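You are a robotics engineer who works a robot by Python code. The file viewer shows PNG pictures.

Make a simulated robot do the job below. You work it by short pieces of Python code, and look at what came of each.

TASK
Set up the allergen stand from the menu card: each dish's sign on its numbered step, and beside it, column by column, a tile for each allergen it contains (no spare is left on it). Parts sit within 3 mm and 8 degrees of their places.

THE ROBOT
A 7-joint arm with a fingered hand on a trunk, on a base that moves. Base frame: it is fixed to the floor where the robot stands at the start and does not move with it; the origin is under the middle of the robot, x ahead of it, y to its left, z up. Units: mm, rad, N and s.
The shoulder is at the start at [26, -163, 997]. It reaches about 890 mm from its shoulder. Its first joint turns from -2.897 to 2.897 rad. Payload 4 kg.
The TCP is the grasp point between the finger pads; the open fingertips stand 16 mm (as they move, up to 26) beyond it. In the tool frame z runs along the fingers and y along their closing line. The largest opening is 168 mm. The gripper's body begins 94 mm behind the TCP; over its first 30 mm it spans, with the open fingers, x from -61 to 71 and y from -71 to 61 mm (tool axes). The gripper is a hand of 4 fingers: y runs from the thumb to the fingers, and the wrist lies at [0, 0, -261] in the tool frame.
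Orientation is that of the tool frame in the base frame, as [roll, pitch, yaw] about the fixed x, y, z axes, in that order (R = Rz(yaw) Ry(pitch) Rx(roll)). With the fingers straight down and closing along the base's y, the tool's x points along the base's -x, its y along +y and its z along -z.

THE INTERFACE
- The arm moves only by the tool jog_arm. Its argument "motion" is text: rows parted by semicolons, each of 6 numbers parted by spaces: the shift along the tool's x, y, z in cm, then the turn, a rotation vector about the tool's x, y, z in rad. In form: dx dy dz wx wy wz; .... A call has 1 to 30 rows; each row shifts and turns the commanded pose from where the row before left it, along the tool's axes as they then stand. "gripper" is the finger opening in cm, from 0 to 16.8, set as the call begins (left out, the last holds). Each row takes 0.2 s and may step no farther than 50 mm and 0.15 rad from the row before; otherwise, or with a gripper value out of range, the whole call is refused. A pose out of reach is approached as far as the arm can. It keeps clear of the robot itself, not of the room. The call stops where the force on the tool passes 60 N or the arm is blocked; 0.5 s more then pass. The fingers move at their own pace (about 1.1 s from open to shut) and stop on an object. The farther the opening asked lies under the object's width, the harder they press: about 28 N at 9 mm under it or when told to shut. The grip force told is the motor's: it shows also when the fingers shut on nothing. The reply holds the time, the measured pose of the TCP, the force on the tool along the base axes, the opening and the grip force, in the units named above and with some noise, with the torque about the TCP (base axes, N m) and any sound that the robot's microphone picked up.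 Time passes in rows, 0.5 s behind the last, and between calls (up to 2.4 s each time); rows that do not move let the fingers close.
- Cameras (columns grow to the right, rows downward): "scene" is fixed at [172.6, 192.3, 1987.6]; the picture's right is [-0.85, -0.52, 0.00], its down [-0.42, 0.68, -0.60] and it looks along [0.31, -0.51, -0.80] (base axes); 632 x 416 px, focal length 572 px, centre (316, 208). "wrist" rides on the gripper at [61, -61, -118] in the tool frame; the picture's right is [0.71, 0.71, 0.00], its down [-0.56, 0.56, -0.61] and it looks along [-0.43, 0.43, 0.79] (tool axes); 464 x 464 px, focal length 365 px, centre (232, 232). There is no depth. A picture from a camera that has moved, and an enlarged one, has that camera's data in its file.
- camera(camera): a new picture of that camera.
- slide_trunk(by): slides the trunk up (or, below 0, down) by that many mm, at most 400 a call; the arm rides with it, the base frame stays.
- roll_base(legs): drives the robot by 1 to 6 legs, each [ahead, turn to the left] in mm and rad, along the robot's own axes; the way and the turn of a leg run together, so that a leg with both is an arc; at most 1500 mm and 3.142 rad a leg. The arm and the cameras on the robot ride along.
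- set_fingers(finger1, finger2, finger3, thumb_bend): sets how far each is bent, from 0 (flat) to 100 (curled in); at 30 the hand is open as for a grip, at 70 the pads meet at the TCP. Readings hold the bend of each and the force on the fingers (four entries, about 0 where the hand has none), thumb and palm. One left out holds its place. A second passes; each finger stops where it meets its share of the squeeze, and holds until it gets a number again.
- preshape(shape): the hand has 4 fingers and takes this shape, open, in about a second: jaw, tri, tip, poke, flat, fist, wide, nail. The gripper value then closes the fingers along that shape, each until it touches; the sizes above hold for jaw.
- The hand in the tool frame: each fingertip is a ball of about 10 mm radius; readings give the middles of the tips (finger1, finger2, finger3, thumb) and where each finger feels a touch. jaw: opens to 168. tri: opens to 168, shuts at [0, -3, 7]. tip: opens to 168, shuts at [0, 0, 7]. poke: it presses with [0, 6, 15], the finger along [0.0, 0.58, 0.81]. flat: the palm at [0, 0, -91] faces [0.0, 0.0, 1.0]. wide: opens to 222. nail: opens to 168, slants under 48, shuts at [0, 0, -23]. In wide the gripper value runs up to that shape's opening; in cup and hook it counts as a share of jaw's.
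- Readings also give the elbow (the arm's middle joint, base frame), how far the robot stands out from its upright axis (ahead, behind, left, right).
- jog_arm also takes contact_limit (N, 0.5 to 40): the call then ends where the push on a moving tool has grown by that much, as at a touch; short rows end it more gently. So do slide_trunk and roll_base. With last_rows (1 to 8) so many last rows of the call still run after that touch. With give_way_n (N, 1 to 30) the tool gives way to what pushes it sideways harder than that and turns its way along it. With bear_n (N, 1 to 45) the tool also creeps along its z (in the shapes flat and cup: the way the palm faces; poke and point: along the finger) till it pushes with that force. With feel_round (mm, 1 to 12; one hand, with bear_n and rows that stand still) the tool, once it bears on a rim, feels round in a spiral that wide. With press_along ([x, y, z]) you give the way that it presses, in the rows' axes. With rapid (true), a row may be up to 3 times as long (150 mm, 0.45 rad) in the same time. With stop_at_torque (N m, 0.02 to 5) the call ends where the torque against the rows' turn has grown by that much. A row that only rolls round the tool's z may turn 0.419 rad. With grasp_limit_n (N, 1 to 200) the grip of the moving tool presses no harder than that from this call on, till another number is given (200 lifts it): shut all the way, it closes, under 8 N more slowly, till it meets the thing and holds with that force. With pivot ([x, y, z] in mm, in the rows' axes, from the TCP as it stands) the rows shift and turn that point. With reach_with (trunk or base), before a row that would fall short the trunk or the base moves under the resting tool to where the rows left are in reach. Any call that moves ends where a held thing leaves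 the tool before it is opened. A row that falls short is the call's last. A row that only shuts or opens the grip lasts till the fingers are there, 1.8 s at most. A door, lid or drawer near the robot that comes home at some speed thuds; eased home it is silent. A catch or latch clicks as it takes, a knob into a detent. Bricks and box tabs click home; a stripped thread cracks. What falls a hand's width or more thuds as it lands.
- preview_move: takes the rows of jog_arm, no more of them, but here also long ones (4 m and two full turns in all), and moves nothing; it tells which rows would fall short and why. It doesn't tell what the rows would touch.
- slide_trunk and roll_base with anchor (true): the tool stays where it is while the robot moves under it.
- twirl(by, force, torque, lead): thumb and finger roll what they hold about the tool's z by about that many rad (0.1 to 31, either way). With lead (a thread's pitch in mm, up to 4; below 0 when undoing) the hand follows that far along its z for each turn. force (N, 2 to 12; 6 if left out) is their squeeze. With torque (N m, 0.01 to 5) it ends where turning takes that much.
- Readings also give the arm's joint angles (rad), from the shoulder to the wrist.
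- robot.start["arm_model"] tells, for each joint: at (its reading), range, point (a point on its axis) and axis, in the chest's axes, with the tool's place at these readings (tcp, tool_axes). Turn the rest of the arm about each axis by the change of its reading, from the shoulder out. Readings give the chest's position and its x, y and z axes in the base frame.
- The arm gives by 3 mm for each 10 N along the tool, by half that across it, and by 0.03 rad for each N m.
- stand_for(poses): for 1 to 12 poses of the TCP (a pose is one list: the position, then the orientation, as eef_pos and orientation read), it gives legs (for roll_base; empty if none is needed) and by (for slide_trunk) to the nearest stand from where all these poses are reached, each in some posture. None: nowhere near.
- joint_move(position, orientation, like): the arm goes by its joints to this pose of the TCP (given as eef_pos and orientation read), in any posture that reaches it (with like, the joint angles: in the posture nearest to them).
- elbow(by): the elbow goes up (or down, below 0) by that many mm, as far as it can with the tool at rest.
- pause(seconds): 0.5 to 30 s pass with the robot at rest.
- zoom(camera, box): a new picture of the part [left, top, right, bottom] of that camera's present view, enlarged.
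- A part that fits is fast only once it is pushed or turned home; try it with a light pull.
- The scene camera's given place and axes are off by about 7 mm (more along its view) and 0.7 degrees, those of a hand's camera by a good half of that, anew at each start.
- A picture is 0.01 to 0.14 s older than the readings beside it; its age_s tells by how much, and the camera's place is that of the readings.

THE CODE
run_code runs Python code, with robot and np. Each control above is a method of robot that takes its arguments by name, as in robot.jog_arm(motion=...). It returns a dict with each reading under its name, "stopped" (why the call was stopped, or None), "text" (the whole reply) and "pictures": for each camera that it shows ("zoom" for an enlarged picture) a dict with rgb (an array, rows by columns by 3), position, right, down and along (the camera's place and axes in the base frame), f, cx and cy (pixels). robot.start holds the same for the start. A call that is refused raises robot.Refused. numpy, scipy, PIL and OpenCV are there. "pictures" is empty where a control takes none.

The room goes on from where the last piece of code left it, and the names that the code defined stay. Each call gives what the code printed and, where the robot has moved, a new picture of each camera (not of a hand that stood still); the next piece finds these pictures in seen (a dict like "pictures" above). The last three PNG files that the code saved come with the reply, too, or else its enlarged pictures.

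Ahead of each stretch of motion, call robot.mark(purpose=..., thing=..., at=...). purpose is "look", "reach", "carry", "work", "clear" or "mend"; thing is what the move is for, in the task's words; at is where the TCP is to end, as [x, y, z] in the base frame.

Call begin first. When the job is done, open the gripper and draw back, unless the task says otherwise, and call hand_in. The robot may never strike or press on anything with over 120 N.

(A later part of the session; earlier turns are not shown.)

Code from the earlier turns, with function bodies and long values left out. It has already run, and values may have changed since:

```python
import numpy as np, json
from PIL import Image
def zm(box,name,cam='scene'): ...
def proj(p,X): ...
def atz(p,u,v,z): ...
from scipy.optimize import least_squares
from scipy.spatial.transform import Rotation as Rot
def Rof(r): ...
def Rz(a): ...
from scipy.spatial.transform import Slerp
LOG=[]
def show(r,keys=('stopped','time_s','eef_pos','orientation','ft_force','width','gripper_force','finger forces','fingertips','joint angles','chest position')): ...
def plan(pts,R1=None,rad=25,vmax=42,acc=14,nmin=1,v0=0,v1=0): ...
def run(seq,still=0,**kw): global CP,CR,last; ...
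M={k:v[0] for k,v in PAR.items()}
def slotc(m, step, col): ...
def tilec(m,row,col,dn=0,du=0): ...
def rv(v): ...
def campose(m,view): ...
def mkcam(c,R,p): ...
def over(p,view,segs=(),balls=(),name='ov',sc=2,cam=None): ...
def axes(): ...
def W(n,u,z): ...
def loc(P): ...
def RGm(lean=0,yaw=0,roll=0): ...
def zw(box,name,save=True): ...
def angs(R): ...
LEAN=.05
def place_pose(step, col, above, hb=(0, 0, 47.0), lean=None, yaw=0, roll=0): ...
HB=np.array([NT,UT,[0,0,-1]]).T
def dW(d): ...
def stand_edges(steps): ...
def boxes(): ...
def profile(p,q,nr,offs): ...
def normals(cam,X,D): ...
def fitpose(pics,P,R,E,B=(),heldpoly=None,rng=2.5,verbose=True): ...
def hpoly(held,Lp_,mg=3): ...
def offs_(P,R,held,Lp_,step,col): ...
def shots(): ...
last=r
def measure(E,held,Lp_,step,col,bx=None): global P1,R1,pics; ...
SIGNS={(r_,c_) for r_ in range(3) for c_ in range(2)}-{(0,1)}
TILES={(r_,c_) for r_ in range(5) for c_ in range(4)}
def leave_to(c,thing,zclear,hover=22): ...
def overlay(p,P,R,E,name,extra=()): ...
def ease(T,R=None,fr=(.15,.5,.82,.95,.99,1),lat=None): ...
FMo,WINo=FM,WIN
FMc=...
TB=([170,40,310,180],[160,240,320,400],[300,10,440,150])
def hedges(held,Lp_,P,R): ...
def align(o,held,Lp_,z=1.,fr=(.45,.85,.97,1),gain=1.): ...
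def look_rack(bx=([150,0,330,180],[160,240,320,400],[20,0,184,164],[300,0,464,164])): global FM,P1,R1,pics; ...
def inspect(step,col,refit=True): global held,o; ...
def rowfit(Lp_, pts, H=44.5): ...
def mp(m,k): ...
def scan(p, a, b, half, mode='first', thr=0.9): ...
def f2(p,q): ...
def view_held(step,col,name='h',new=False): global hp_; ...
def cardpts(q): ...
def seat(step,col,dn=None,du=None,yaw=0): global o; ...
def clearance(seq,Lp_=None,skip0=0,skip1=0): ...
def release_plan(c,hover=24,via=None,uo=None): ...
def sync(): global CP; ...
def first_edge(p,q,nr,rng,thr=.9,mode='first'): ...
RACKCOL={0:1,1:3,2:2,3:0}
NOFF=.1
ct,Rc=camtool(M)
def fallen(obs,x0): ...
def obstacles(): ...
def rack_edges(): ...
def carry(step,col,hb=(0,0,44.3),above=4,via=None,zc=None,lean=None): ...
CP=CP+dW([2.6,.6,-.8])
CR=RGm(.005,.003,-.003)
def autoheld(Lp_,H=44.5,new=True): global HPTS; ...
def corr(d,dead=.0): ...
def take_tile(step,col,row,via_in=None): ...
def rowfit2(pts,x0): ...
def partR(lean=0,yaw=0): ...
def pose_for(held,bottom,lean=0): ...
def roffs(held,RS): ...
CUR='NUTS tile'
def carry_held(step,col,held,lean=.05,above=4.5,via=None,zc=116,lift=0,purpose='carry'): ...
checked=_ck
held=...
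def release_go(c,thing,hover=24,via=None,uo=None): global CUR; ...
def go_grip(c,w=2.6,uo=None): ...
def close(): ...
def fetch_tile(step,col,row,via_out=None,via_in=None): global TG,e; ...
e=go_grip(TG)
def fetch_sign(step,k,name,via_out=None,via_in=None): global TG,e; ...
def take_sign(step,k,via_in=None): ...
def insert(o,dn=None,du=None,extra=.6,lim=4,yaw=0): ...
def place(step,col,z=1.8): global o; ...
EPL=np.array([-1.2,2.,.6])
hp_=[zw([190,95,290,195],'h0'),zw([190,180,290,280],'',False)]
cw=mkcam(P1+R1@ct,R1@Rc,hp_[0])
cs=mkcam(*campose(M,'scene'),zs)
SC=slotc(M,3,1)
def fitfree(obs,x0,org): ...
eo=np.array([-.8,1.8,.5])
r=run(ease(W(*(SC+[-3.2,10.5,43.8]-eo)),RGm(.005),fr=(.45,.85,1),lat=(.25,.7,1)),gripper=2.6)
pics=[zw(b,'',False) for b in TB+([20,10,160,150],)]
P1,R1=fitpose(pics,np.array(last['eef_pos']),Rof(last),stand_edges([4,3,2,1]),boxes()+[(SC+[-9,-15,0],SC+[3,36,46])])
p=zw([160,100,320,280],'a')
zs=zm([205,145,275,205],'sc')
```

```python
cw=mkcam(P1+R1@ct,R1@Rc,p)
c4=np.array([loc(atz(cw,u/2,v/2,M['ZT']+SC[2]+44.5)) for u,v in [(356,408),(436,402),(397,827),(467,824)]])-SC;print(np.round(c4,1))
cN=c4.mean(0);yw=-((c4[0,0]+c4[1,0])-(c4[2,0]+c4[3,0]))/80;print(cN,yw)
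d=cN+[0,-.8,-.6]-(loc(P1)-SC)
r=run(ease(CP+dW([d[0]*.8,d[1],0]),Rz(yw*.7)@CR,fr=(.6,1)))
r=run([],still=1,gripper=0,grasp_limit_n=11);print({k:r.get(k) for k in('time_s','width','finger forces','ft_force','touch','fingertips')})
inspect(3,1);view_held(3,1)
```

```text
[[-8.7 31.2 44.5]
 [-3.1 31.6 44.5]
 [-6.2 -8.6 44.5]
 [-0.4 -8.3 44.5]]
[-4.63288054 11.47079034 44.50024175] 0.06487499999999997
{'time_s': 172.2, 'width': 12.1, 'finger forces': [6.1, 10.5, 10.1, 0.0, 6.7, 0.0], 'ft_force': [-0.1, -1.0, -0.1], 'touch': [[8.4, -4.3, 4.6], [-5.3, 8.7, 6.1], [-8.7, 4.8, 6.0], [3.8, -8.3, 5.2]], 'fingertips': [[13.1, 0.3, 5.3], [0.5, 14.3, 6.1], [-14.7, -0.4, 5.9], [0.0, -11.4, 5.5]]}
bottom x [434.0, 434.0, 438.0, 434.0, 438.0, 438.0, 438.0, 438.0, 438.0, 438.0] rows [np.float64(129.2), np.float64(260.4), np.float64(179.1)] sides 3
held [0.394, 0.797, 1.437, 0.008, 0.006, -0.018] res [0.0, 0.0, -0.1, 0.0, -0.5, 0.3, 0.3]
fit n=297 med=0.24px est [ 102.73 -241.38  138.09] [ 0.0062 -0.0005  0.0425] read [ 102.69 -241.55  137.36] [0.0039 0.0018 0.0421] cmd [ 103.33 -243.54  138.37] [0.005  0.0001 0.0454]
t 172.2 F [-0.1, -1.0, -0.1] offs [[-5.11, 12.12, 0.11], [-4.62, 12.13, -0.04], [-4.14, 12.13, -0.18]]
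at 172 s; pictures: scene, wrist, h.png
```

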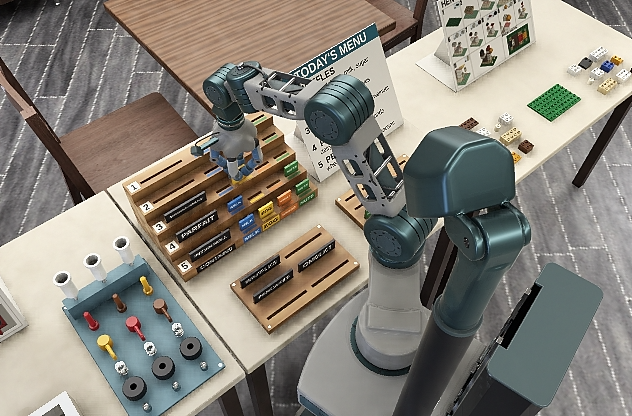

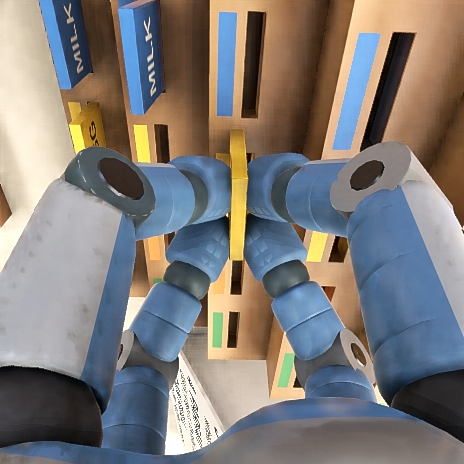

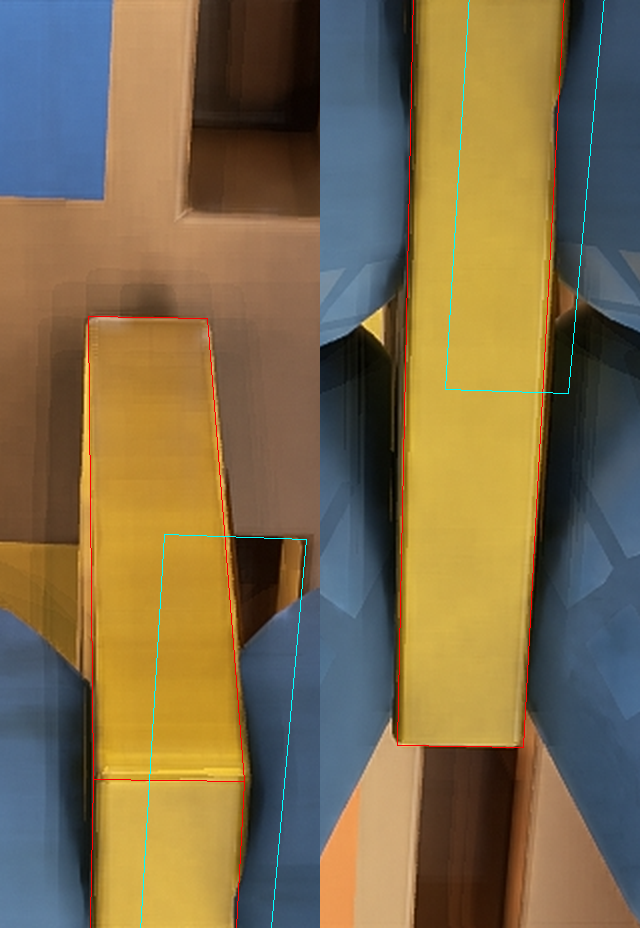

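```python
eo=loc(P1)-loc(CP)
Ph,Rh=pose_for(held,SC+[0,0,2.6],.052);Ph=Ph-dW([-.9,1.3,-.2])
robot.mark(purpose='carry',thing='EGG tile',at=[float(v) for v in Ph-[0,0,14]])
d=Ph-CP
seq=[(CP+[0,0,2.5],CR)]+[(CP+np.r_[d[:2]*t,d[2]+z],Slerp([0,1],Rot.from_matrix([CR,Rh]))(t).as_matrix()) for t,z in ((.35,1),(.8,.8),(.97,.1),(1,0))]
r=run(seq);print(r['ft_force'],r['finger forces']);inspect(3,1);view_held(3,1)
print(place(3,1))
```

```text
[0.9, 1.4, -0.2] [5.7, 13.1, 13.2, 0.0, 6.0, 0.0]
bottom x [433.0, 433.0, 433.0, 433.0, 433.0, 433.0, 430.0] rows [np.float64(127.5), np.float64(260.5), np.float64(180.2)] sides 3
held [0.22, 1.166, 2.392, 0.032, 0.005, -0.01] res [0.0, 0.1, -0.1, 0.0, 0.2, -0.1, -0.1]
fit n=260 med=0.26px est [ 104.72 -253.18  140.76] [ 0.0525 -0.0092  0.0208] read [ 104.28 -254.32  139.96] [ 0.0507 -0.0091  0.0205] cmd [ 105.98 -254.49  140.86] [ 0.0582 -0.0083  0.0181]
t 173.8 F [0.9, 1.4, -0.2] offs [[-1.05, 1.4, 4.09], [-0.81, 1.41, 3.64], [-0.57, 1.42, 3.19]]
bottom x [428.0, 428.0, 428.0, 428.0, 428.0, 425.0, 425.0, 425.0, 425.0] rows [np.float64(128.1), np.float64(261.0), np.float64(179.4)] sides 3
held [0.126, 1.542, 2.8, 0.017, 0.006, -0.006] res [0.0, 0.1, -0.1, 0.0, -0.0, 0.0, -0.0]
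fit n=257 med=0.25px est [ 105.22 -254.99  138.91] [ 0.0521 -0.0097  0.003 ] read [ 104.86 -255.71  139.46] [ 0.0513 -0.0075  0.0005] cmd [ 106.58 -255.54  139.47] [ 0.0582 -0.0087  0.0061]
t 174.9 F [0.0, 0.7, -0.3] offs [[-0.42, -0.71, 2.32], [-0.46, -0.71, 2.17], [-0.5, -0.71, 2.02]]
est-cmd [-1.26  1.31 -0.1 ] [-1.36  0.55 -0.56]
{'time_s': 176.5, 'ft_force': [-0.4, -0.2, 1.8], 'width': 11.3, 'finger forces': [4.4, 14.1, 13.6, 0.0, 5.4, 0.1]}
fit n=263 med=0.25px est [ 106.04 -254.36  124.34] [ 0.052  -0.0105  0.0033] read [ 105.49 -254.76  124.36] [ 0.0513 -0.0075  0.0005] cmd [ 106.88 -255.08  124.7 ] [ 0.0582 -0.0086  0.0081]
t 176.5 F [-0.4, -0.2, 1.8] offs [[0.38, -0.12, -12.26], [0.34, -0.12, -12.4], [0.31, -0.12, -12.53]]
est-cmd [-1.36  0.55 -0.56] [-0.84  0.72 -0.36]
True
at 176 s; pictures: scene, wrist, h.png, h2.png, seat.png
```

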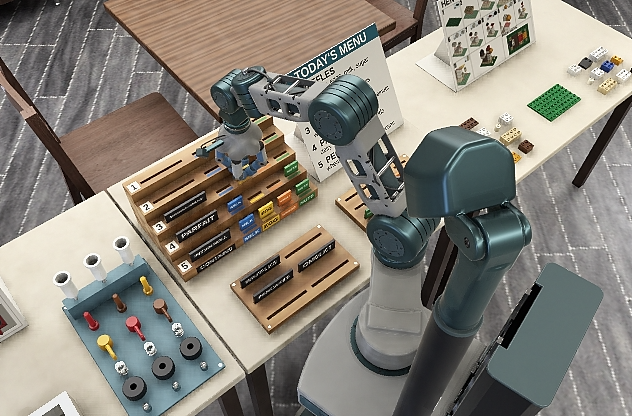

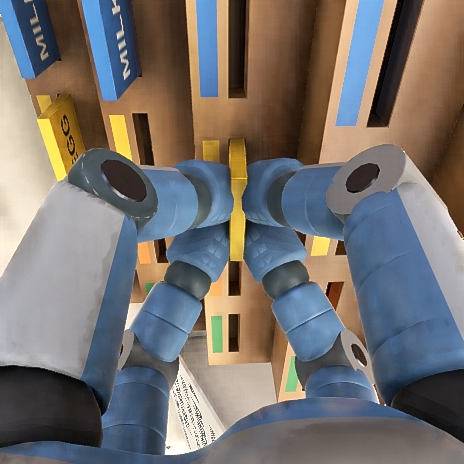

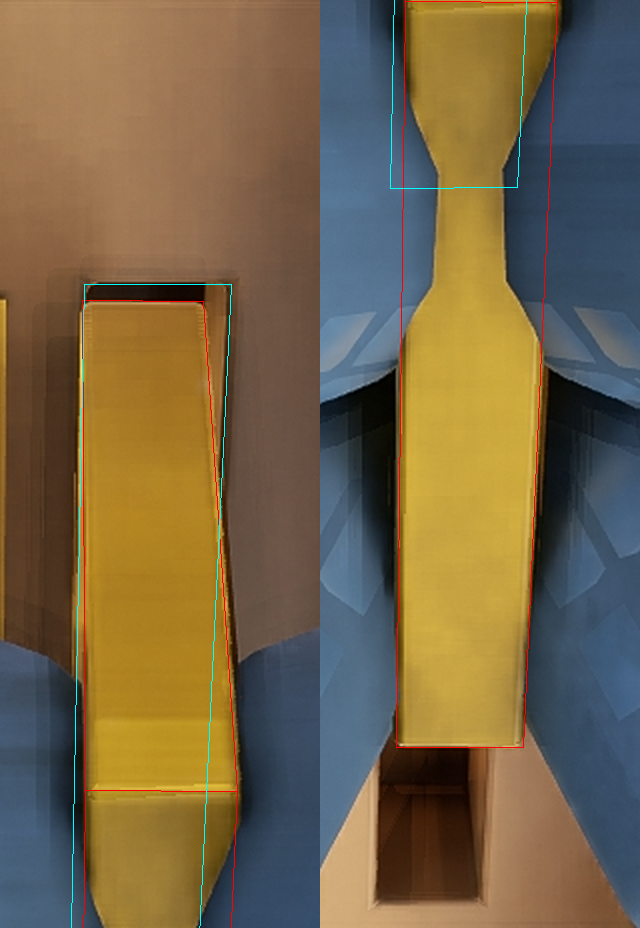

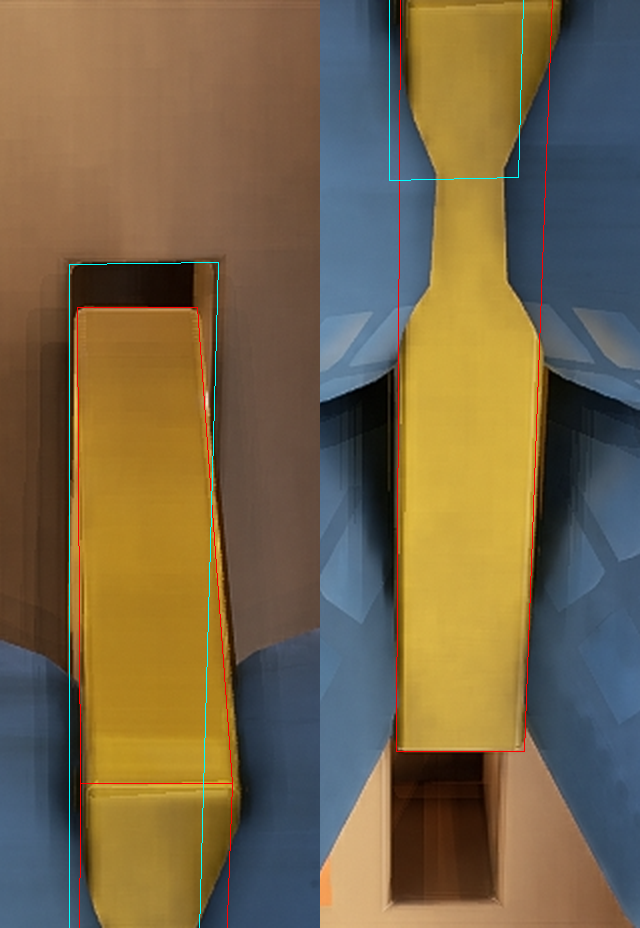

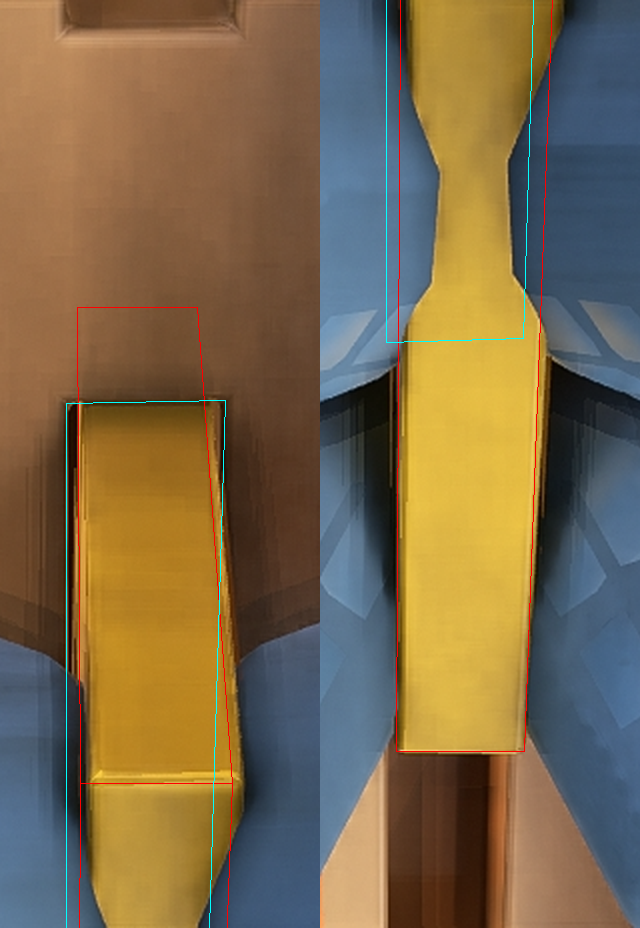

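```python
GF=6.5
def close():
    r=run([],still=1,gripper=0,grasp_limit_n=GF)
    ff=np.array(r['finger forces'])[[0,1,2,4]]
    if ff.min()<2.8: r=run([],still=1);ff=np.array(r['finger forces'])[[0,1,2,4]]
    print('grip',r['time_s'],r['width'],ff.tolist(),r.get('touch'),r['fingertips'],r['ft_force']);return ff.min()>2.8 and 9<r['width']<18
def lift(step,col):
    global held
    robot.mark(purpose='carry',thing=CUR,at=[float(v) for v in place_pose(step,col,-12)[0]])
    r=run([(CP+[0,0,z],CR) for z in (2.5,8,16,30,46,55)]);print('lifted',{k:r.get(k) for k in('time_s','width','finger forces','ft_force','touch')})
    assert not r['stopped']
    held=autoheld(110 if col<0 else 40);t,Rp,H=held;x=np.r_[HB.T@t,Rot.from_matrix(HB.T@Rp).as_rotvec()]
    assert abs(x[3])<.06 and x[2]>-3 and abs(x[1])<5 and min(np.array(r['finger forces'])[[0,1,2,4]])>2.5,'grip'
def carry2(step,col,via=None,above=4.5):
    t,Rp,H=held;b=HB.T@(t+Rp@np.array([0,0,-H]));yw=Rot.from_matrix(HB.T@Rp).as_rotvec()[2]
    Ph,Rh=place_pose(step,col,above,(b[0],b[1],-b[2]),LEAN+.005,yaw=-yw*.8+.003);Ph=Ph-dW(EPL)
    z2=max(CP[2]+8,Ph[2]+26)
    pts=(via or [])+[np.r_[Ph[:2],z2],Ph+[0,0,1.5]]
    seq=plan(pts,Rh,rad=[70]*len(via or [])+[24],vmax=40,acc=11)+[(Ph,Rh)]
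    checked(seq,110 if col<0 else 40,0,8)
    r=run(seq);print(len(seq),{k:r.get(k) for k in('time_s','width','finger forces','ft_force','chest position')});assert not r['stopped']
    inspect(step,col);view_held(step,col)
def take_tile(step,col,row,via_in=None):
    rc=RACKCOL[col]
    assert abs(e[0])<1.4 and abs(e[1])<2.2 and -2<e[2]<1.6,'offset'
    assert close()
    TILES.discard((row,rc));lift(step,col);carry2(step,col,via_in)
def take_sign(step,k,via_in=None):
    assert abs(e[0])<1.4 and abs(e[1])<2.2 and -2<e[2]<1.6,'offset'
    assert close()
    SIGNS.discard(k);lift(step,-1);carry2(step,-1,via_in,5)
EOFF=np.array([-.8,1.,-.9]);EPL=np.array([-1.1,1.8,.3])
fetch_tile(3,2,3,via_out=[W(-5,-350,148)],via_in=[W(-10,-375,142)])
```

```text
clear [('(3, 1)', np.float64(4.2)), ('step2', np.float64(13.4)), ('rack(3, 2)', np.float64(16.1))] card 73.5
{'time_s': 180.8, 'ft_force': [-0.2, 0.4, -0.2], 'width': 23.0, 'finger forces': [0.0, 0.0, 0.0, 0.0, 0.1, 0.0], 'chest position': [219.3, -289.8, 1072.2]}
fit n=123 med=0.25px est [-105.17 -580.53   74.74] [-0.0019  0.0015 -0.0033] read [-106.   -579.13   74.96] [-0.0032  0.0033 -0.0069] cmd [-103.8  -579.18   76.98] [ 0. -0.  0.]
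fit n=80 med=0.27px est [-104.44 -576.72   53.45] [-0.0035  0.0008 -0.0021] read [-105.04 -576.06   54.46] [-0.0018  0.0018 -0.0019] cmd [-103.65 -577.23   54.02] [ 0. -0.  0.]
err [0.16 1.46 1.37] est-cmd before [-1.37 -1.35 -2.24] after [-0.79  0.51 -0.57] F [0.2, 0.4, -0.2] [0.1, 0.0, 0.0, 0.0, 0.0, 0.0]
grip 183.4 11.9 [6.3, 5.3, 4.3, 7.0] [[9.6, -5.3, 5.6], [-5.4, 10.2, 5.9], [-8.9, 5.0, 5.3], [4.2, -8.6, 5.1]] [[15.0, -0.1, 5.0], [-0.4, 15.1, 6.6], [-13.7, 0.3, 5.8], [-0.6, -13.3, 5.6]] [0.3, 0.8, 0.5]
lifted {'time_s': 185.0, 'width': 11.7, 'finger forces': [7.0, 2.9, 0.0, 0.0, 8.8, 0.1], 'ft_force': [0.3, 0.2, -0.6], 'touch': [[9.2, -4.7, 6.2], [-2.6, 5.9, 8.1], None, [4.0, -8.0, 5.4]]}
Traceback (most recent call last):
  File "code86", line 12, in lift
    held=autoheld(110 if col<0 else 40);t,Rp,H=held;x=np.r_[HB.T@t,Rot.from_matrix(HB.T@Rp).as_rotvec()]
  File "code63", line 5, in autoheld
    with contextlib.redirect_stdout(io.StringIO()): _ah(Lp_,H,new)
                                                    ~~~^^^^^^^^^^^
  File "code57", line 26, in autoheld
    b=scan(p0,(xc,y),(xc,y-32),2.5,'outer');yb=f2(p0,b)[1]
                                               ~~^^^^^^
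  File "code49", line 7, in f2
    def f2(p,q): return tofull(p,np.array(q)/2)
                                 ~~~~~~~~~~~^~
TypeError: unsupported operand type(s) for /: 'NoneType' and 'int'
at 185 s; pictures: scene, wrist, 646_zoom.png, 650_zoom.png, 651_zoom.png
```

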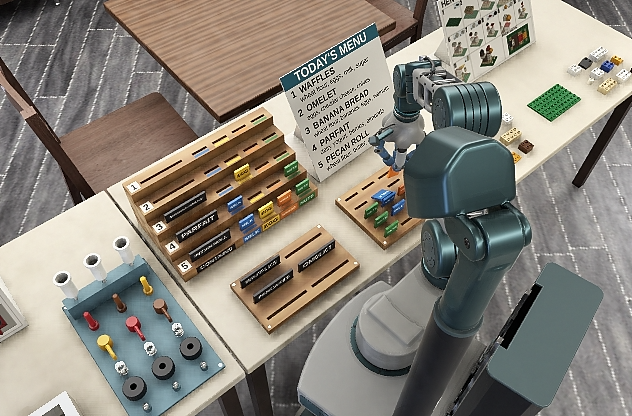

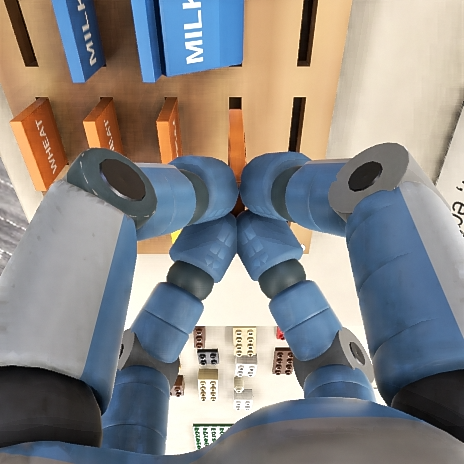

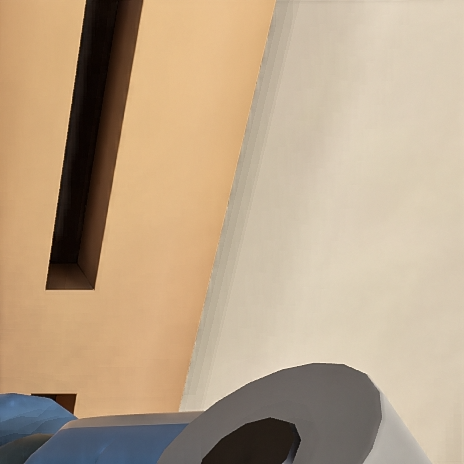

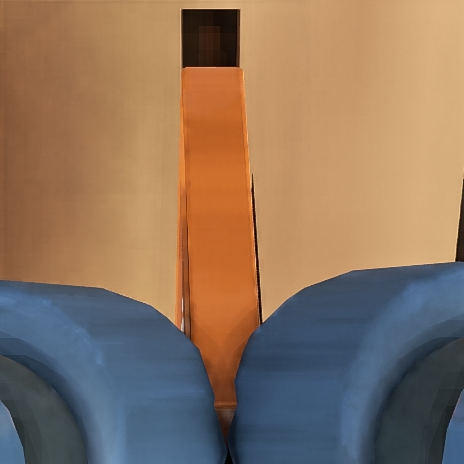

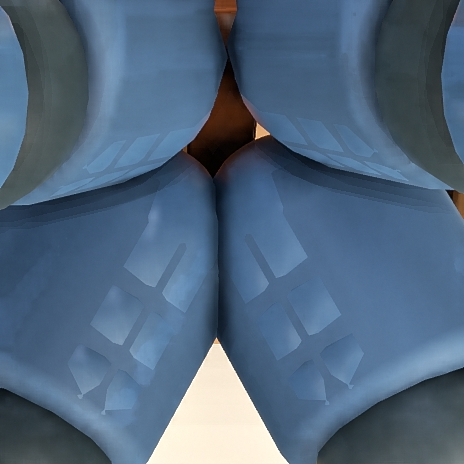

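```python
for l in LOG:
    if l[2]['time_s'] in (107.9,) : print(l[2]['width'],l[2]['fingertips'],l[2].get('touch'),l[2]['finger forces'])
print(last['fingertips'],last['bend'])
look_rack(([150,0,330,180],[160,240,320,400],[20,0,184,164]))
hp_=[zw([190,95,290,195],'h0'),zw([190,180,290,280],'',False)]
zs=zm([360,145,420,200],'sc');Image.fromarray(zs['rgb']).resize((1264,832),Image.LANCZOS).save('sc.png')
```

```text
18.3 [[16.8, 0.2, 5.0], [-0.8, 15.8, 6.0], [-16.5, 0.2, 6.1], [-0.5, -16.9, 5.9]] [[10.6, -6.4, 6.8], [-5.8, 11.3, 7.4], [-9.8, 4.9, 4.7], [5.3, -9.6, 3.5]] [0.8, 0.8, 0.9, 0.1, 0.4, 0.0]
[[15.0, -0.1, 5.0], [0.6, 11.1, 4.2], [-10.6, 0.3, 3.6], [-0.6, -13.3, 5.6]] [67.0, 70.0, 70.0, 68.0]
fit n=162 med=0.24px est [-104.44 -576.64  109.81] [-0.0019  0.0002 -0.0024] read [-104.34 -576.56  108.96] [-0.0011  0.0011 -0.0019] cmd [-103.65 -577.23  109.02] [ 0. -0.  0.]
sc (416, 632, 3) {'position': array([ 172.6,  192.3, 1987.6]), 'right': array([-0.8541, -0.5202,  0.    ]), 'down': array([-0.4167,  0.6842, -0.5985]), 'along': array([ 0.3113, -0.5112, -0.8011]), 'f': 4322.4, 'cx': -243.7, 'cy': 476.5, 'age_s': 0.078}
at 185 s; pictures: h0.png, sc.png
```

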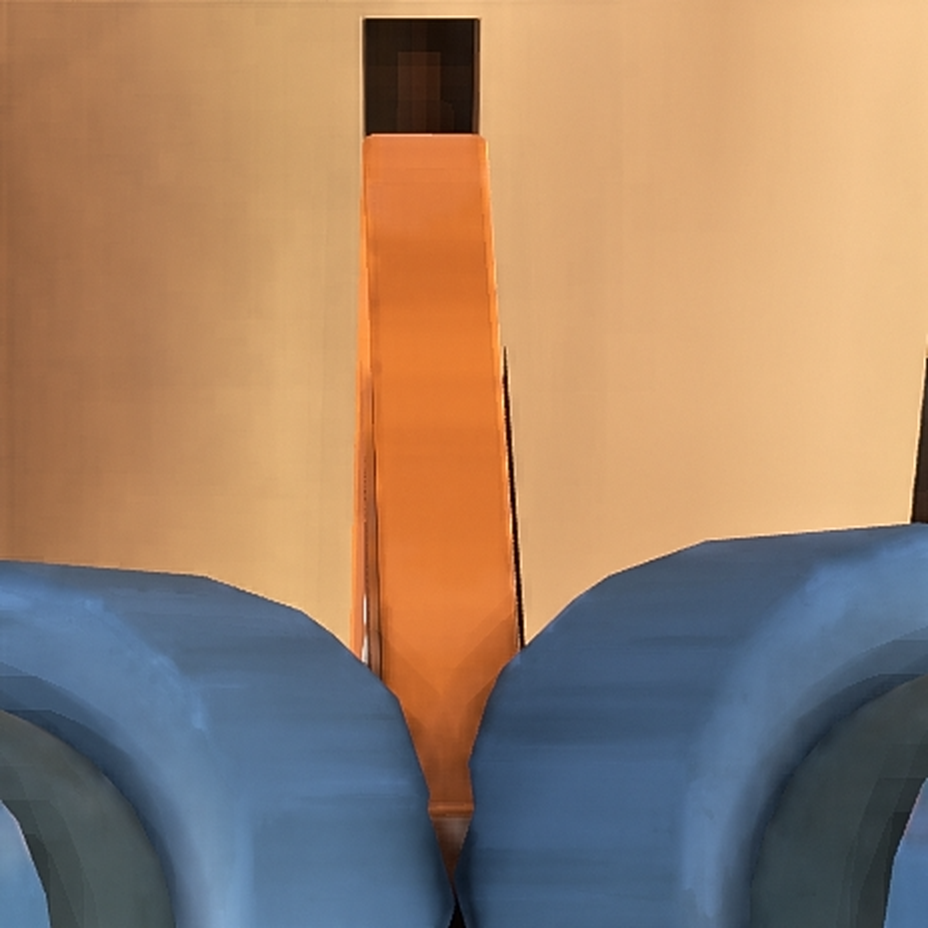

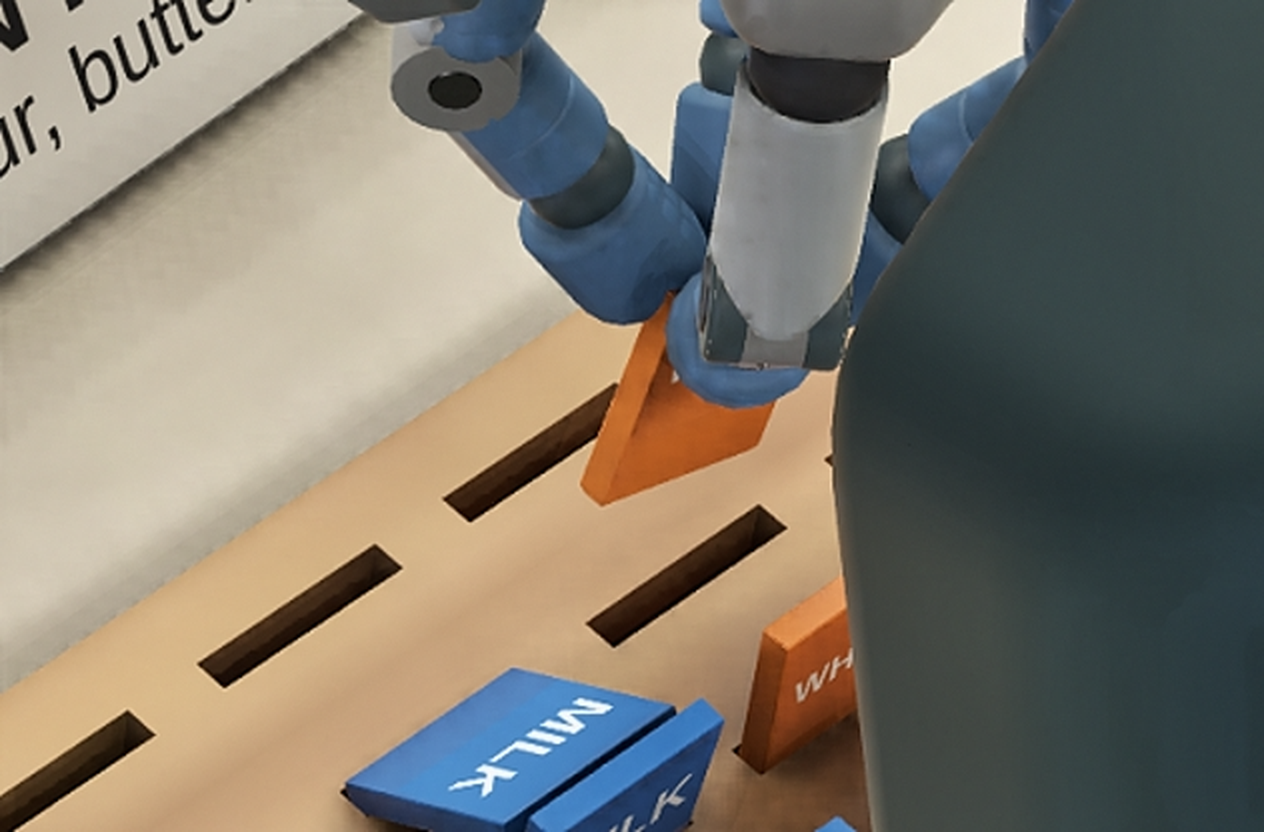

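```python
cw=mkcam(P1+R1@ct,R1@Rc,hp_[0]);cs=mkcam(*campose(M,'scene'),zs)
RS=tilec(M,3,2)*[1,1,0]+[0,0,M['rz']]
def fitfree(obs,x0,org):
    def pt(x,X): return W(*(x[:3]+rv([0,0,x[4]])@rv([0,-x[3],0])@rv([x[5],0,0])@np.array(X,float)))
    def f(x): return np.r_[np.concatenate([(proj(c,pt(x,X))[0]-np.array(q)/2)*w for c,X,q,w in obs]),x[4]/.02]
    s=least_squares(f,x0);x=s.x;print('lean,yaw,roll',np.round(x[3:],3),np.round(s.fun,1))
    for nm,X in (('BL',(0,20,0)),('BR',(0,-20,0)),('TL',(0,20,44.5)),('TR',(0,-20,44.5))): print(nm,np.round(loc(pt(x,X))-org,1))
    n,u=axes();Rw=np.array([n,u,[0,0,1]]).T@rv([0,0,x[4]])@rv([0,-x[3],0])@rv([x[5],0,0])
    return R1.T@(pt(x,(0,0,44.5))-P1),R1.T@Rw,44.5
hw=fitfree([(cw,(-3,20,0),(364,134),1),(cw,(3,20,0),(486,134),1),(cw,(0,20,44.5),(450,805),np.array([.1,1])),(cs,(-3,20,0),(604,506),.4),(cs,(3,20,0),(581,484),.4),(cs,(-3,-20,0),(759,445),.4)],np.r_[RS+[0,6,40],0,0,.2],RS)
print(np.round(HB.T@hw[0],1))
t,Rp,H=hw;Rh=rv(axes()[0]*.05)@partR(0)@Rp.T
Ph=W(*(RS+[0,0,4]))-Rh@(t+Rp@np.array([0,0,-H]))-dW([-.8,.6,.3]);print(loc(Ph)-RS,angs(Rh))
seq=ease(Ph,Rh,fr=(.08,.3,.6,.85,.97,1),lat=(.15,.5,.85,1,1,1));clearance(seq,None)
robot.mark(purpose='mend',thing='WHEAT tile',at=[float(v) for v in Ph-[0,0,15]])
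r=run(seq);print({k:r.get(k) for k in('time_s','width','finger forces','ft_force')})
look_rack(([150,0,330,180],[160,240,320,400],[20,0,184,164]));o=roffs(hw,RS);print(o)
p=zw([190,95,290,195],'',False);overlay(p,P1,R1,rack_edges()[0],'a',hedges(hw,40,P1,R1))
zs=zm([360,155,420,210],'sc');over(zs,'scene',segs=hedges(hw,40,P1,R1)+[tuple(P1+R1@(t+Rp@np.array([-3,b,-H])) for b in (20,-20))],name='sc')
```

```text
lean,yaw,roll [-0.021 -0.007  0.278] [-0.5  0.   0.5  0.   0.1  0.1 -0.3  0.7 -0.6  0.9  0.1 -0.6 -0.4]
BL [-0.2 29.7 44.1]
BR [-0.7 -8.7 33.1]
TL [ 0.7 17.5 86.9]
TR [  0.1 -20.9  75.9]
[ 0.4 -2.2 -8.4]
[ 0.25947238  1.23552036 55.8648323 ] [ 0.0187 -0.2274  0.0072]
clear [('rack(2, 2)', np.float64(12.0)), ('leaning', np.float64(15.4)), ('rack(2, 1)', np.float64(18.5))] card 118.7
{'time_s': 186.7, 'width': 11.8, 'finger forces': [8.1, 2.0, 0.0, 0.0, 9.4, 0.0], 'ft_force': [-0.1, -1.0, 0.0]}
fit n=75 med=0.29px est [-105.09 -574.33   77.01] [ 0.0155 -0.2271  0.0028] read [-105.78 -574.51   78.26] [ 0.0158 -0.227   0.005 ] cmd [-104.24 -575.94   75.83] [ 0.0187 -0.2274  0.0072]
[[-0.1   1.    5.87]
 [-0.19  1.03  4.87]
 [-0.29  1.05  3.86]]
sc (416, 632, 3) {'position': array([ 172.6,  192.3, 1987.6]), 'right': array([-0.8541, -0.5202,  0.    ]), 'down': array([-0.4167,  0.6842, -0.5985]), 'along': array([ 0.3113, -0.5112, -0.8011]), 'f': 4322.4, 'cx': -243.7, 'cy': 400.9, 'age_s': 0.082}
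at 187 s; pictures: scene, wrist, a.png, sc.png
```

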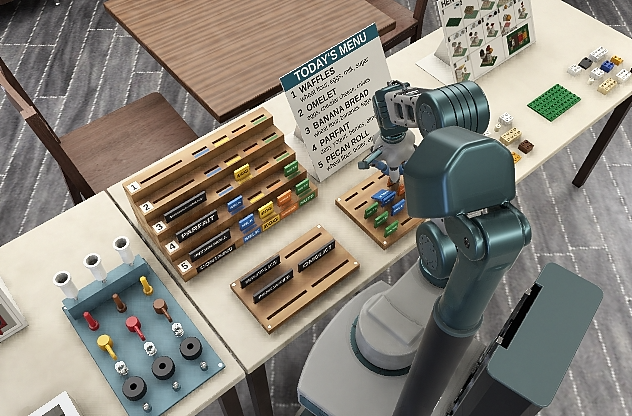

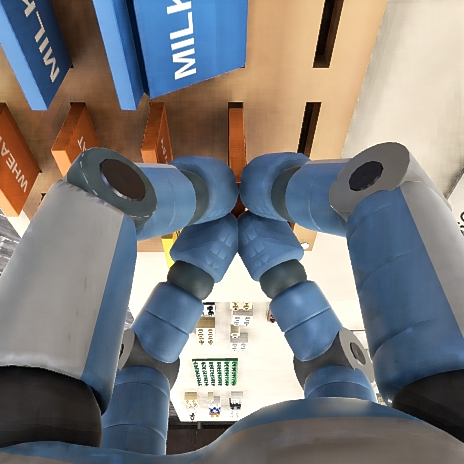

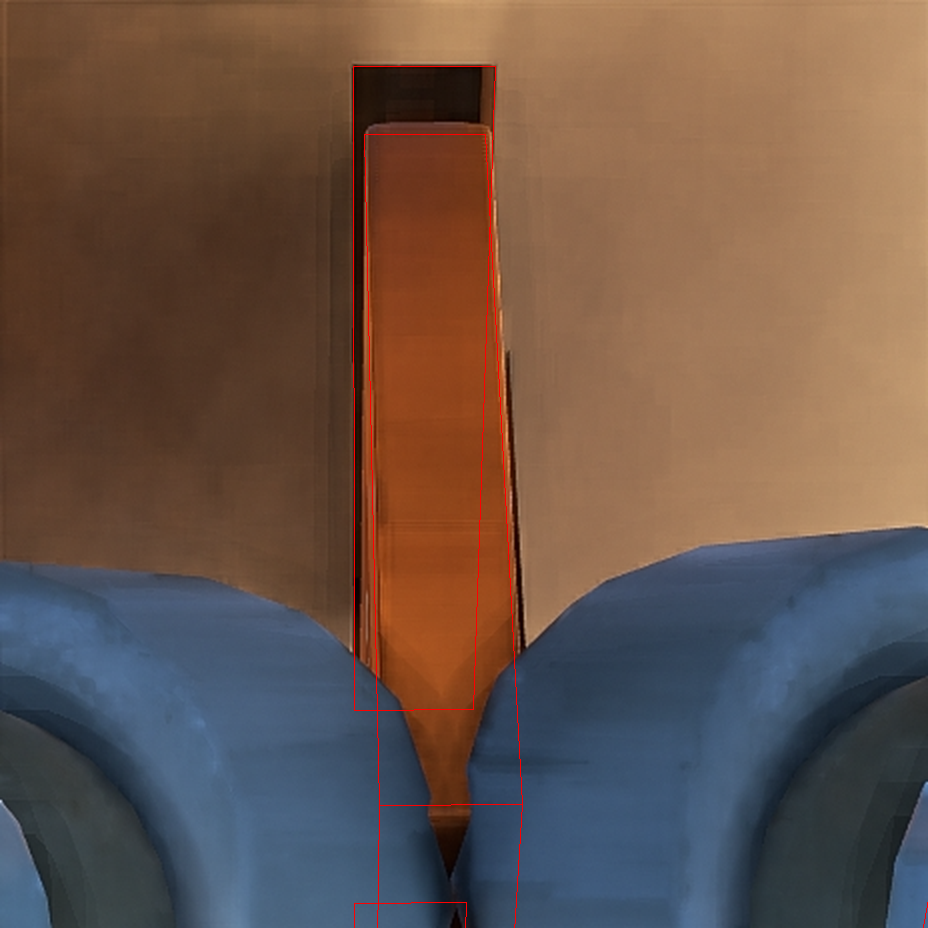

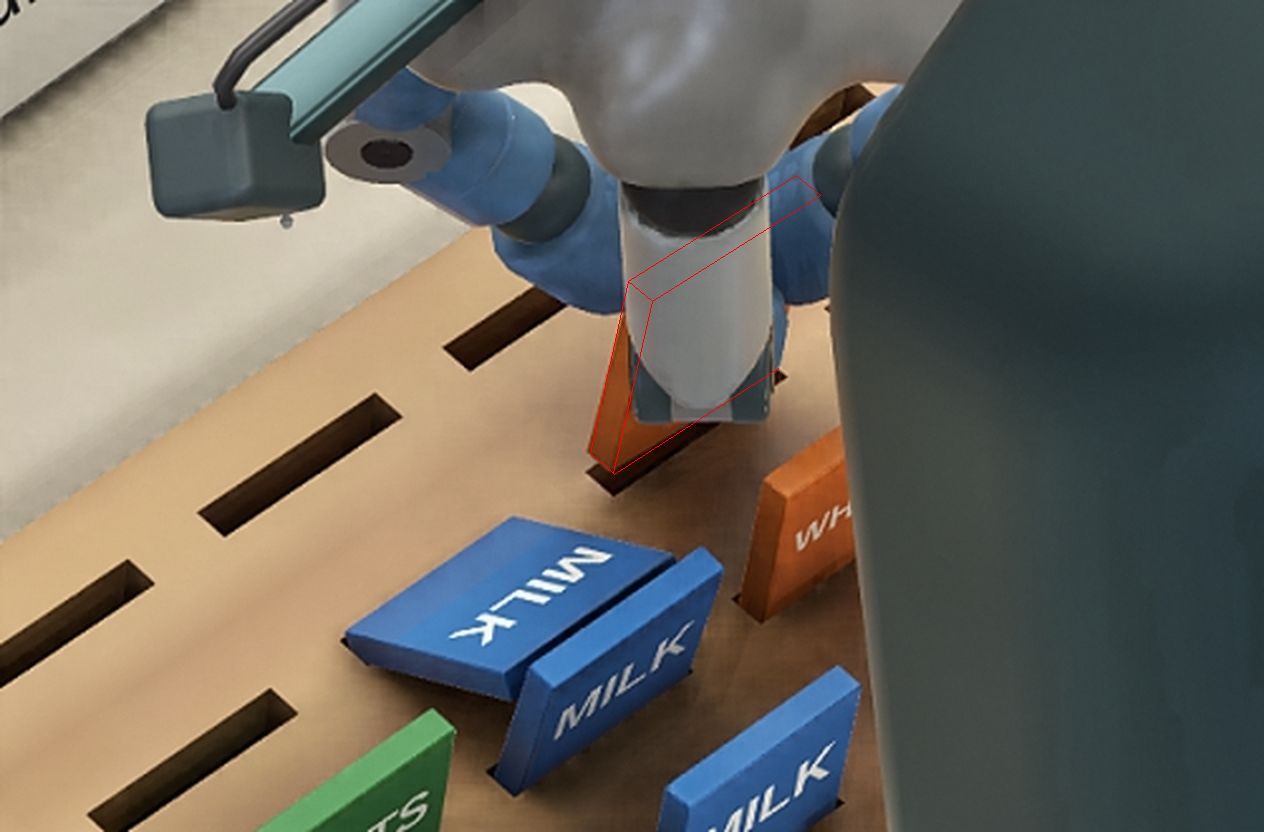

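```python
print(CP, loc(CP))
```

```text
[ 477.49701241 -727.24121225  876.27342849] [-104.24 -575.94   75.83]
at 187 s; pictures: none, as the robot has not moved
```

```python
print(hw, RS, o)
p=robot.camera(camera='wrist')['pictures']['wrist']
Image.fromarray(p['rgb']).resize((928,928),Image.LANCZOS).save('w0.png')
zw([150,150,330,330],'w1')
print(last['text'])
```

```text
(array([-1.30944893,  1.82854652,  8.4485274 ]), array([[ 0.70339653,  0.68723211, -0.18150853],
       [ 0.71053364, -0.6728642 ,  0.2059022 ],
       [ 0.01937201, -0.27379881, -0.96159188]]), 44.5) [-104.49947238 -577.17552036   19.9651677 ] [[-0.1   1.    5.87]
 [-0.19  1.03  4.87]
 [-0.29  1.05  3.86]]
time_s: 186.7
eef_pos: [476.5, -725.4, 878.7]
orientation: [2.969, 0.149, 0.45]
ft_force: [-0.1, -1.0, 0.0]
torque: [-0.01, 0.04, 0.03]
width: 11.8
gripper_force: 6.1
shape: jaw
bend: [68.0, 70.0, 70.0, 68.0]
finger forces: [8.1, 2.0, 0.0, 0.0, 9.4, 0.0]
fingertips: [[15.0, -0.1, 5.0], [-0.8, 11.8, 5.6], [-10.8, 0.3, 2.8], [-0.6, -13.3, 5.6]]
touch: [[9.2, -4.9, 6.2], [-2.9, 6.6, 8.7], -, [4.6, -8.5, 6.4]]
joint angles: [1.689, -1.134, 0.271, 2.124, 0.262, 0.642, 0.297]
elbow: [328.1, -519.7, 1318.7]
joints allow a turn about the tool's z of: [2.793, -3.316]
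trunk travel left (down, up): [-557.0, 33.0]
robot x, y, heading: [219.7, -288.3, -0.087]
stands out: [360.0, 262.0, 267.0, 461.0]
chest position: [218.9, -289.6, 1072.1]
chest axes: [[0.9959, -0.0908, 0.0], [0.0908, 0.9959, 0.0001], [0.0, -0.0001, 1.0]]
at 187 s; pictures: w0.png, w1.png
```

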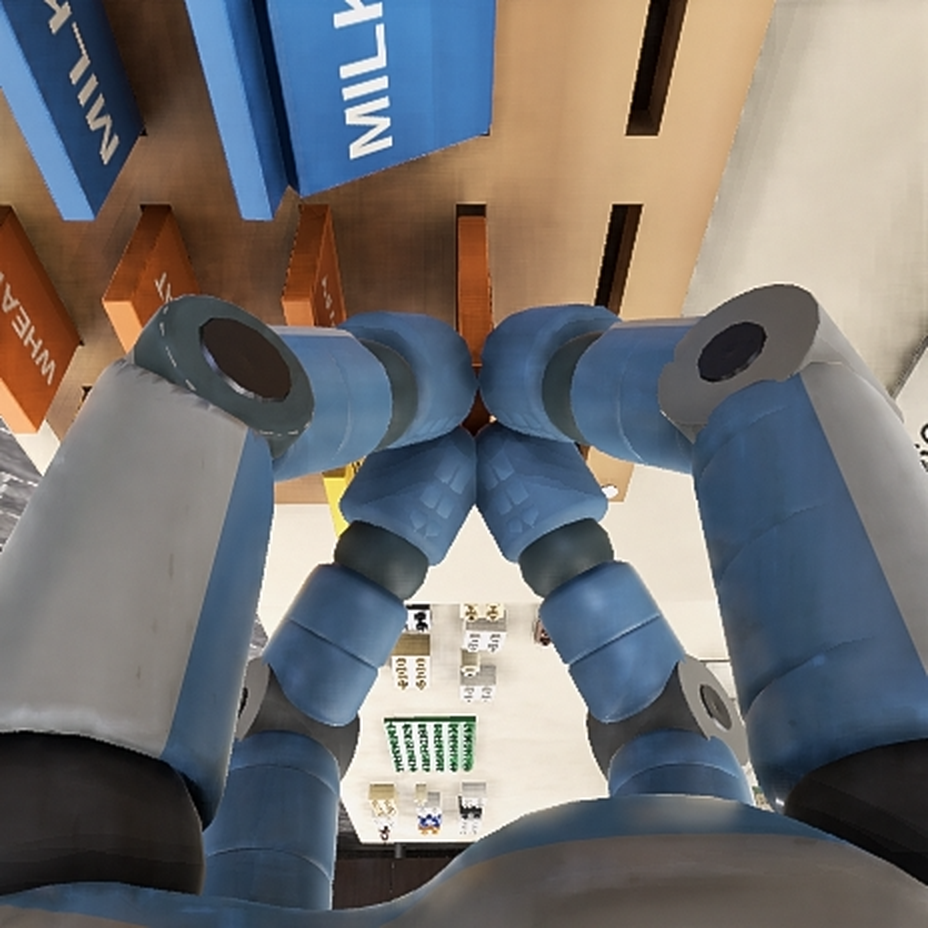

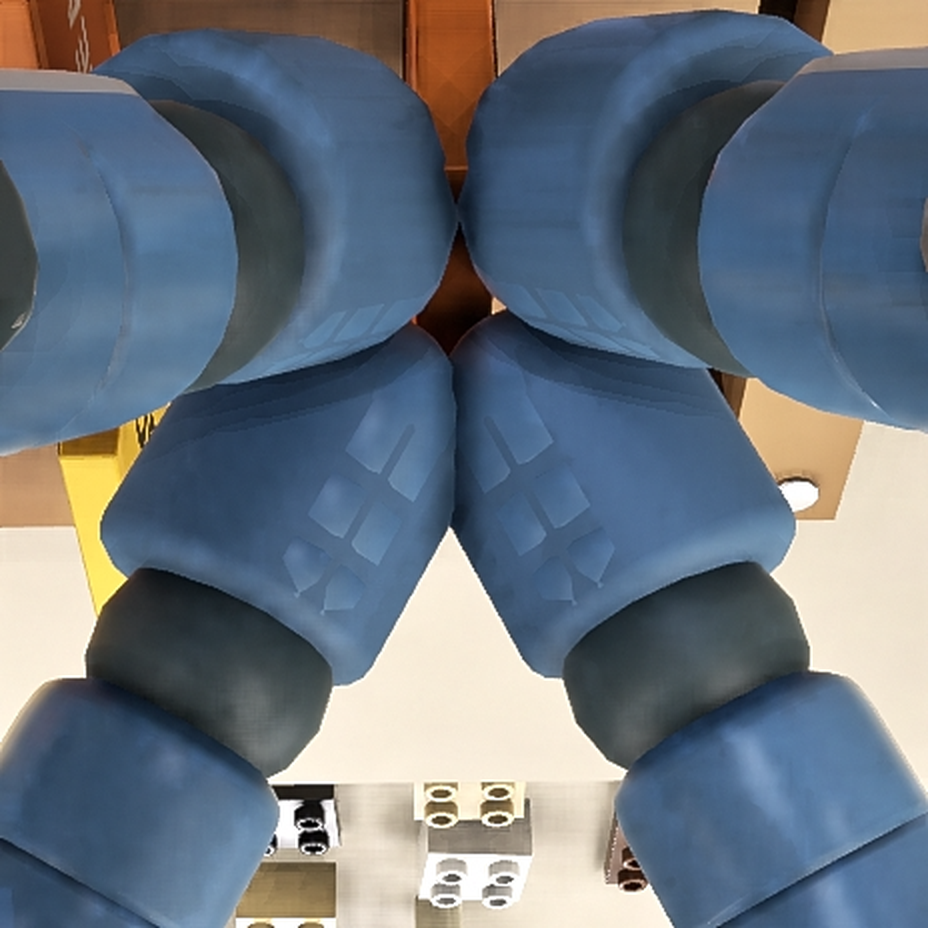

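```python
robot.mark(purpose='mend',thing='WHEAT tile',at=[float(v) for v in CP+dW([0,-1.3,-15])])
seq=[(CP+dW([0.05,du,-z]),CR) for du,z in ((-.9,1.2),(-1.2,3),(-1.2,6),(-1.2,10),(-1.2,14.5))]
r=run(seq,contact_limit=3);show(r,('time_s','eef_pos','ft_force','width','finger forces','touch'))
look_rack();print(loc(P1),loc(CP));print(roffs(hw,RS))
zw([170,70,300,200],'w1')
```

```text
{'time_s': 188.3, 'eef_pos': [476.3, -726.2, 863.1], 'ft_force': [0.3, 1.0, 1.3], 'width': 12.1, 'finger forces': [8.7, 1.6, 0.0, 0.1, 10.1, 0.0], 'touch': [[9.9, -4.9, 5.6], [-2.4, 7.1, 9.4], None, [3.8, -7.9, 5.6]]}
fit n=87 med=0.21px est [-104.53 -576.3    62.85] [ 0.0156 -0.2279  0.0034] read [-105.71 -575.34   62.66] [ 0.0158 -0.227   0.005 ] cmd [-104.19 -577.14   61.33] [ 0.0187 -0.2274  0.0072]
[-104.53 -576.3    62.85] [-104.19 -577.14   61.33]
[[  0.45  -1.01  -8.3 ]
 [  0.36  -0.98  -9.29]
 [  0.28  -0.96 -10.28]]
at 188 s; pictures: scene, wrist, w1.png
```

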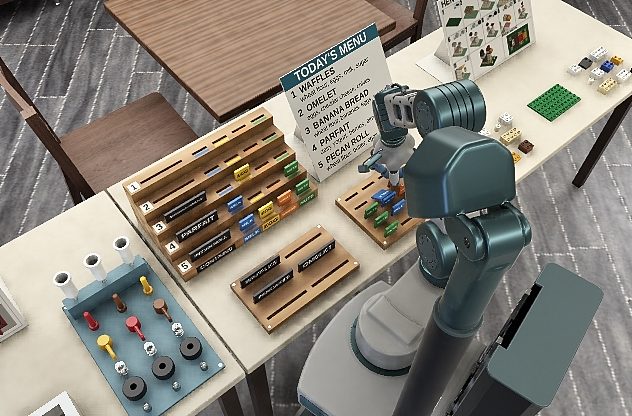

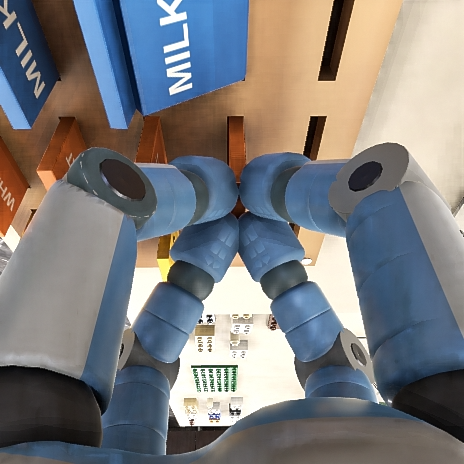

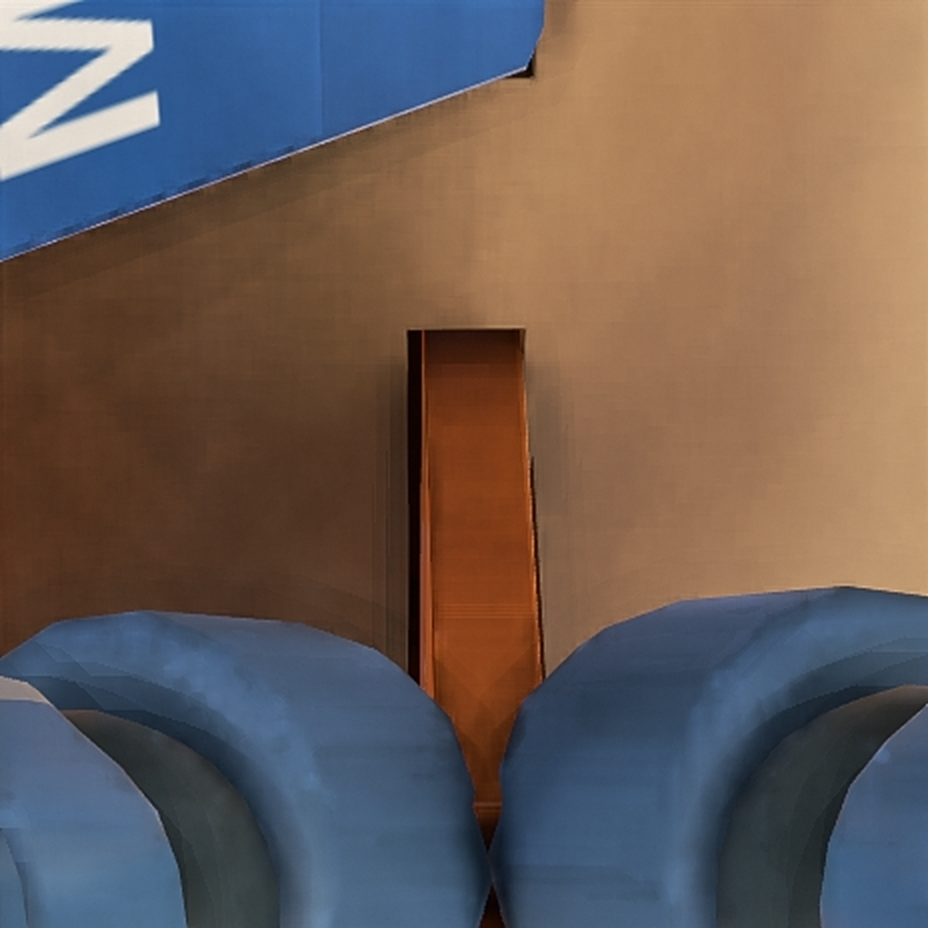

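```python
GZ=-2.4
TILES.add((3,2));TG=tilec(M,3,2);CUR='WHEAT tile'
want=W(TG[0]-NOFF,TG[1]-0.3,TG[2]+GZ)
e0=loc(P1)-loc(CP);print(e0)
T=want-dW([-.4,0.7,1.2])
robot.mark(purpose='mend',thing='WHEAT tile',at=[float(v) for v in want])
seq=[(CP,CR)]+ease(T,RGm(),fr=(.05,.25,.55,.85,1),lat=(.15,.5,.85,1,1))
r=run(seq,gripper=2.7);show(r,('time_s','eef_pos','ft_force','width','finger forces','touch','fingertips'))
look_rack();e=loc(P1)-loc(want);print('err',e)
p=zw([150,40,330,220],'w1')
```

```text
[-0.34  0.84  1.52]
{'time_s': 190.6, 'eef_pos': [475.2, -729.1, 850.3], 'ft_force': [-0.3, 0.0, -0.9], 'width': 29.0, 'finger forces': [0.0, 0.0, 0.1, 0.0, 0.0, 0.1], 'touch': None, 'fingertips': [[24.5, 0.0, 6.3], [-0.4, 22.8, 6.4], [-23.2, 0.2, 6.3], [-0.8, -23.3, 5.4]]}
fit n=72 med=0.29px est [-104.48 -578.26   48.93] [-0.0063  0.004   0.0033] read [-105.82 -578.44   49.86] [-0.0054  0.0054  0.0021] cmd [-104.2  -578.18   49.08] [-0. -0. -0.]
err [ 0.12 -0.78 -1.35]
at 191 s; pictures: scene, wrist, w1.png
```

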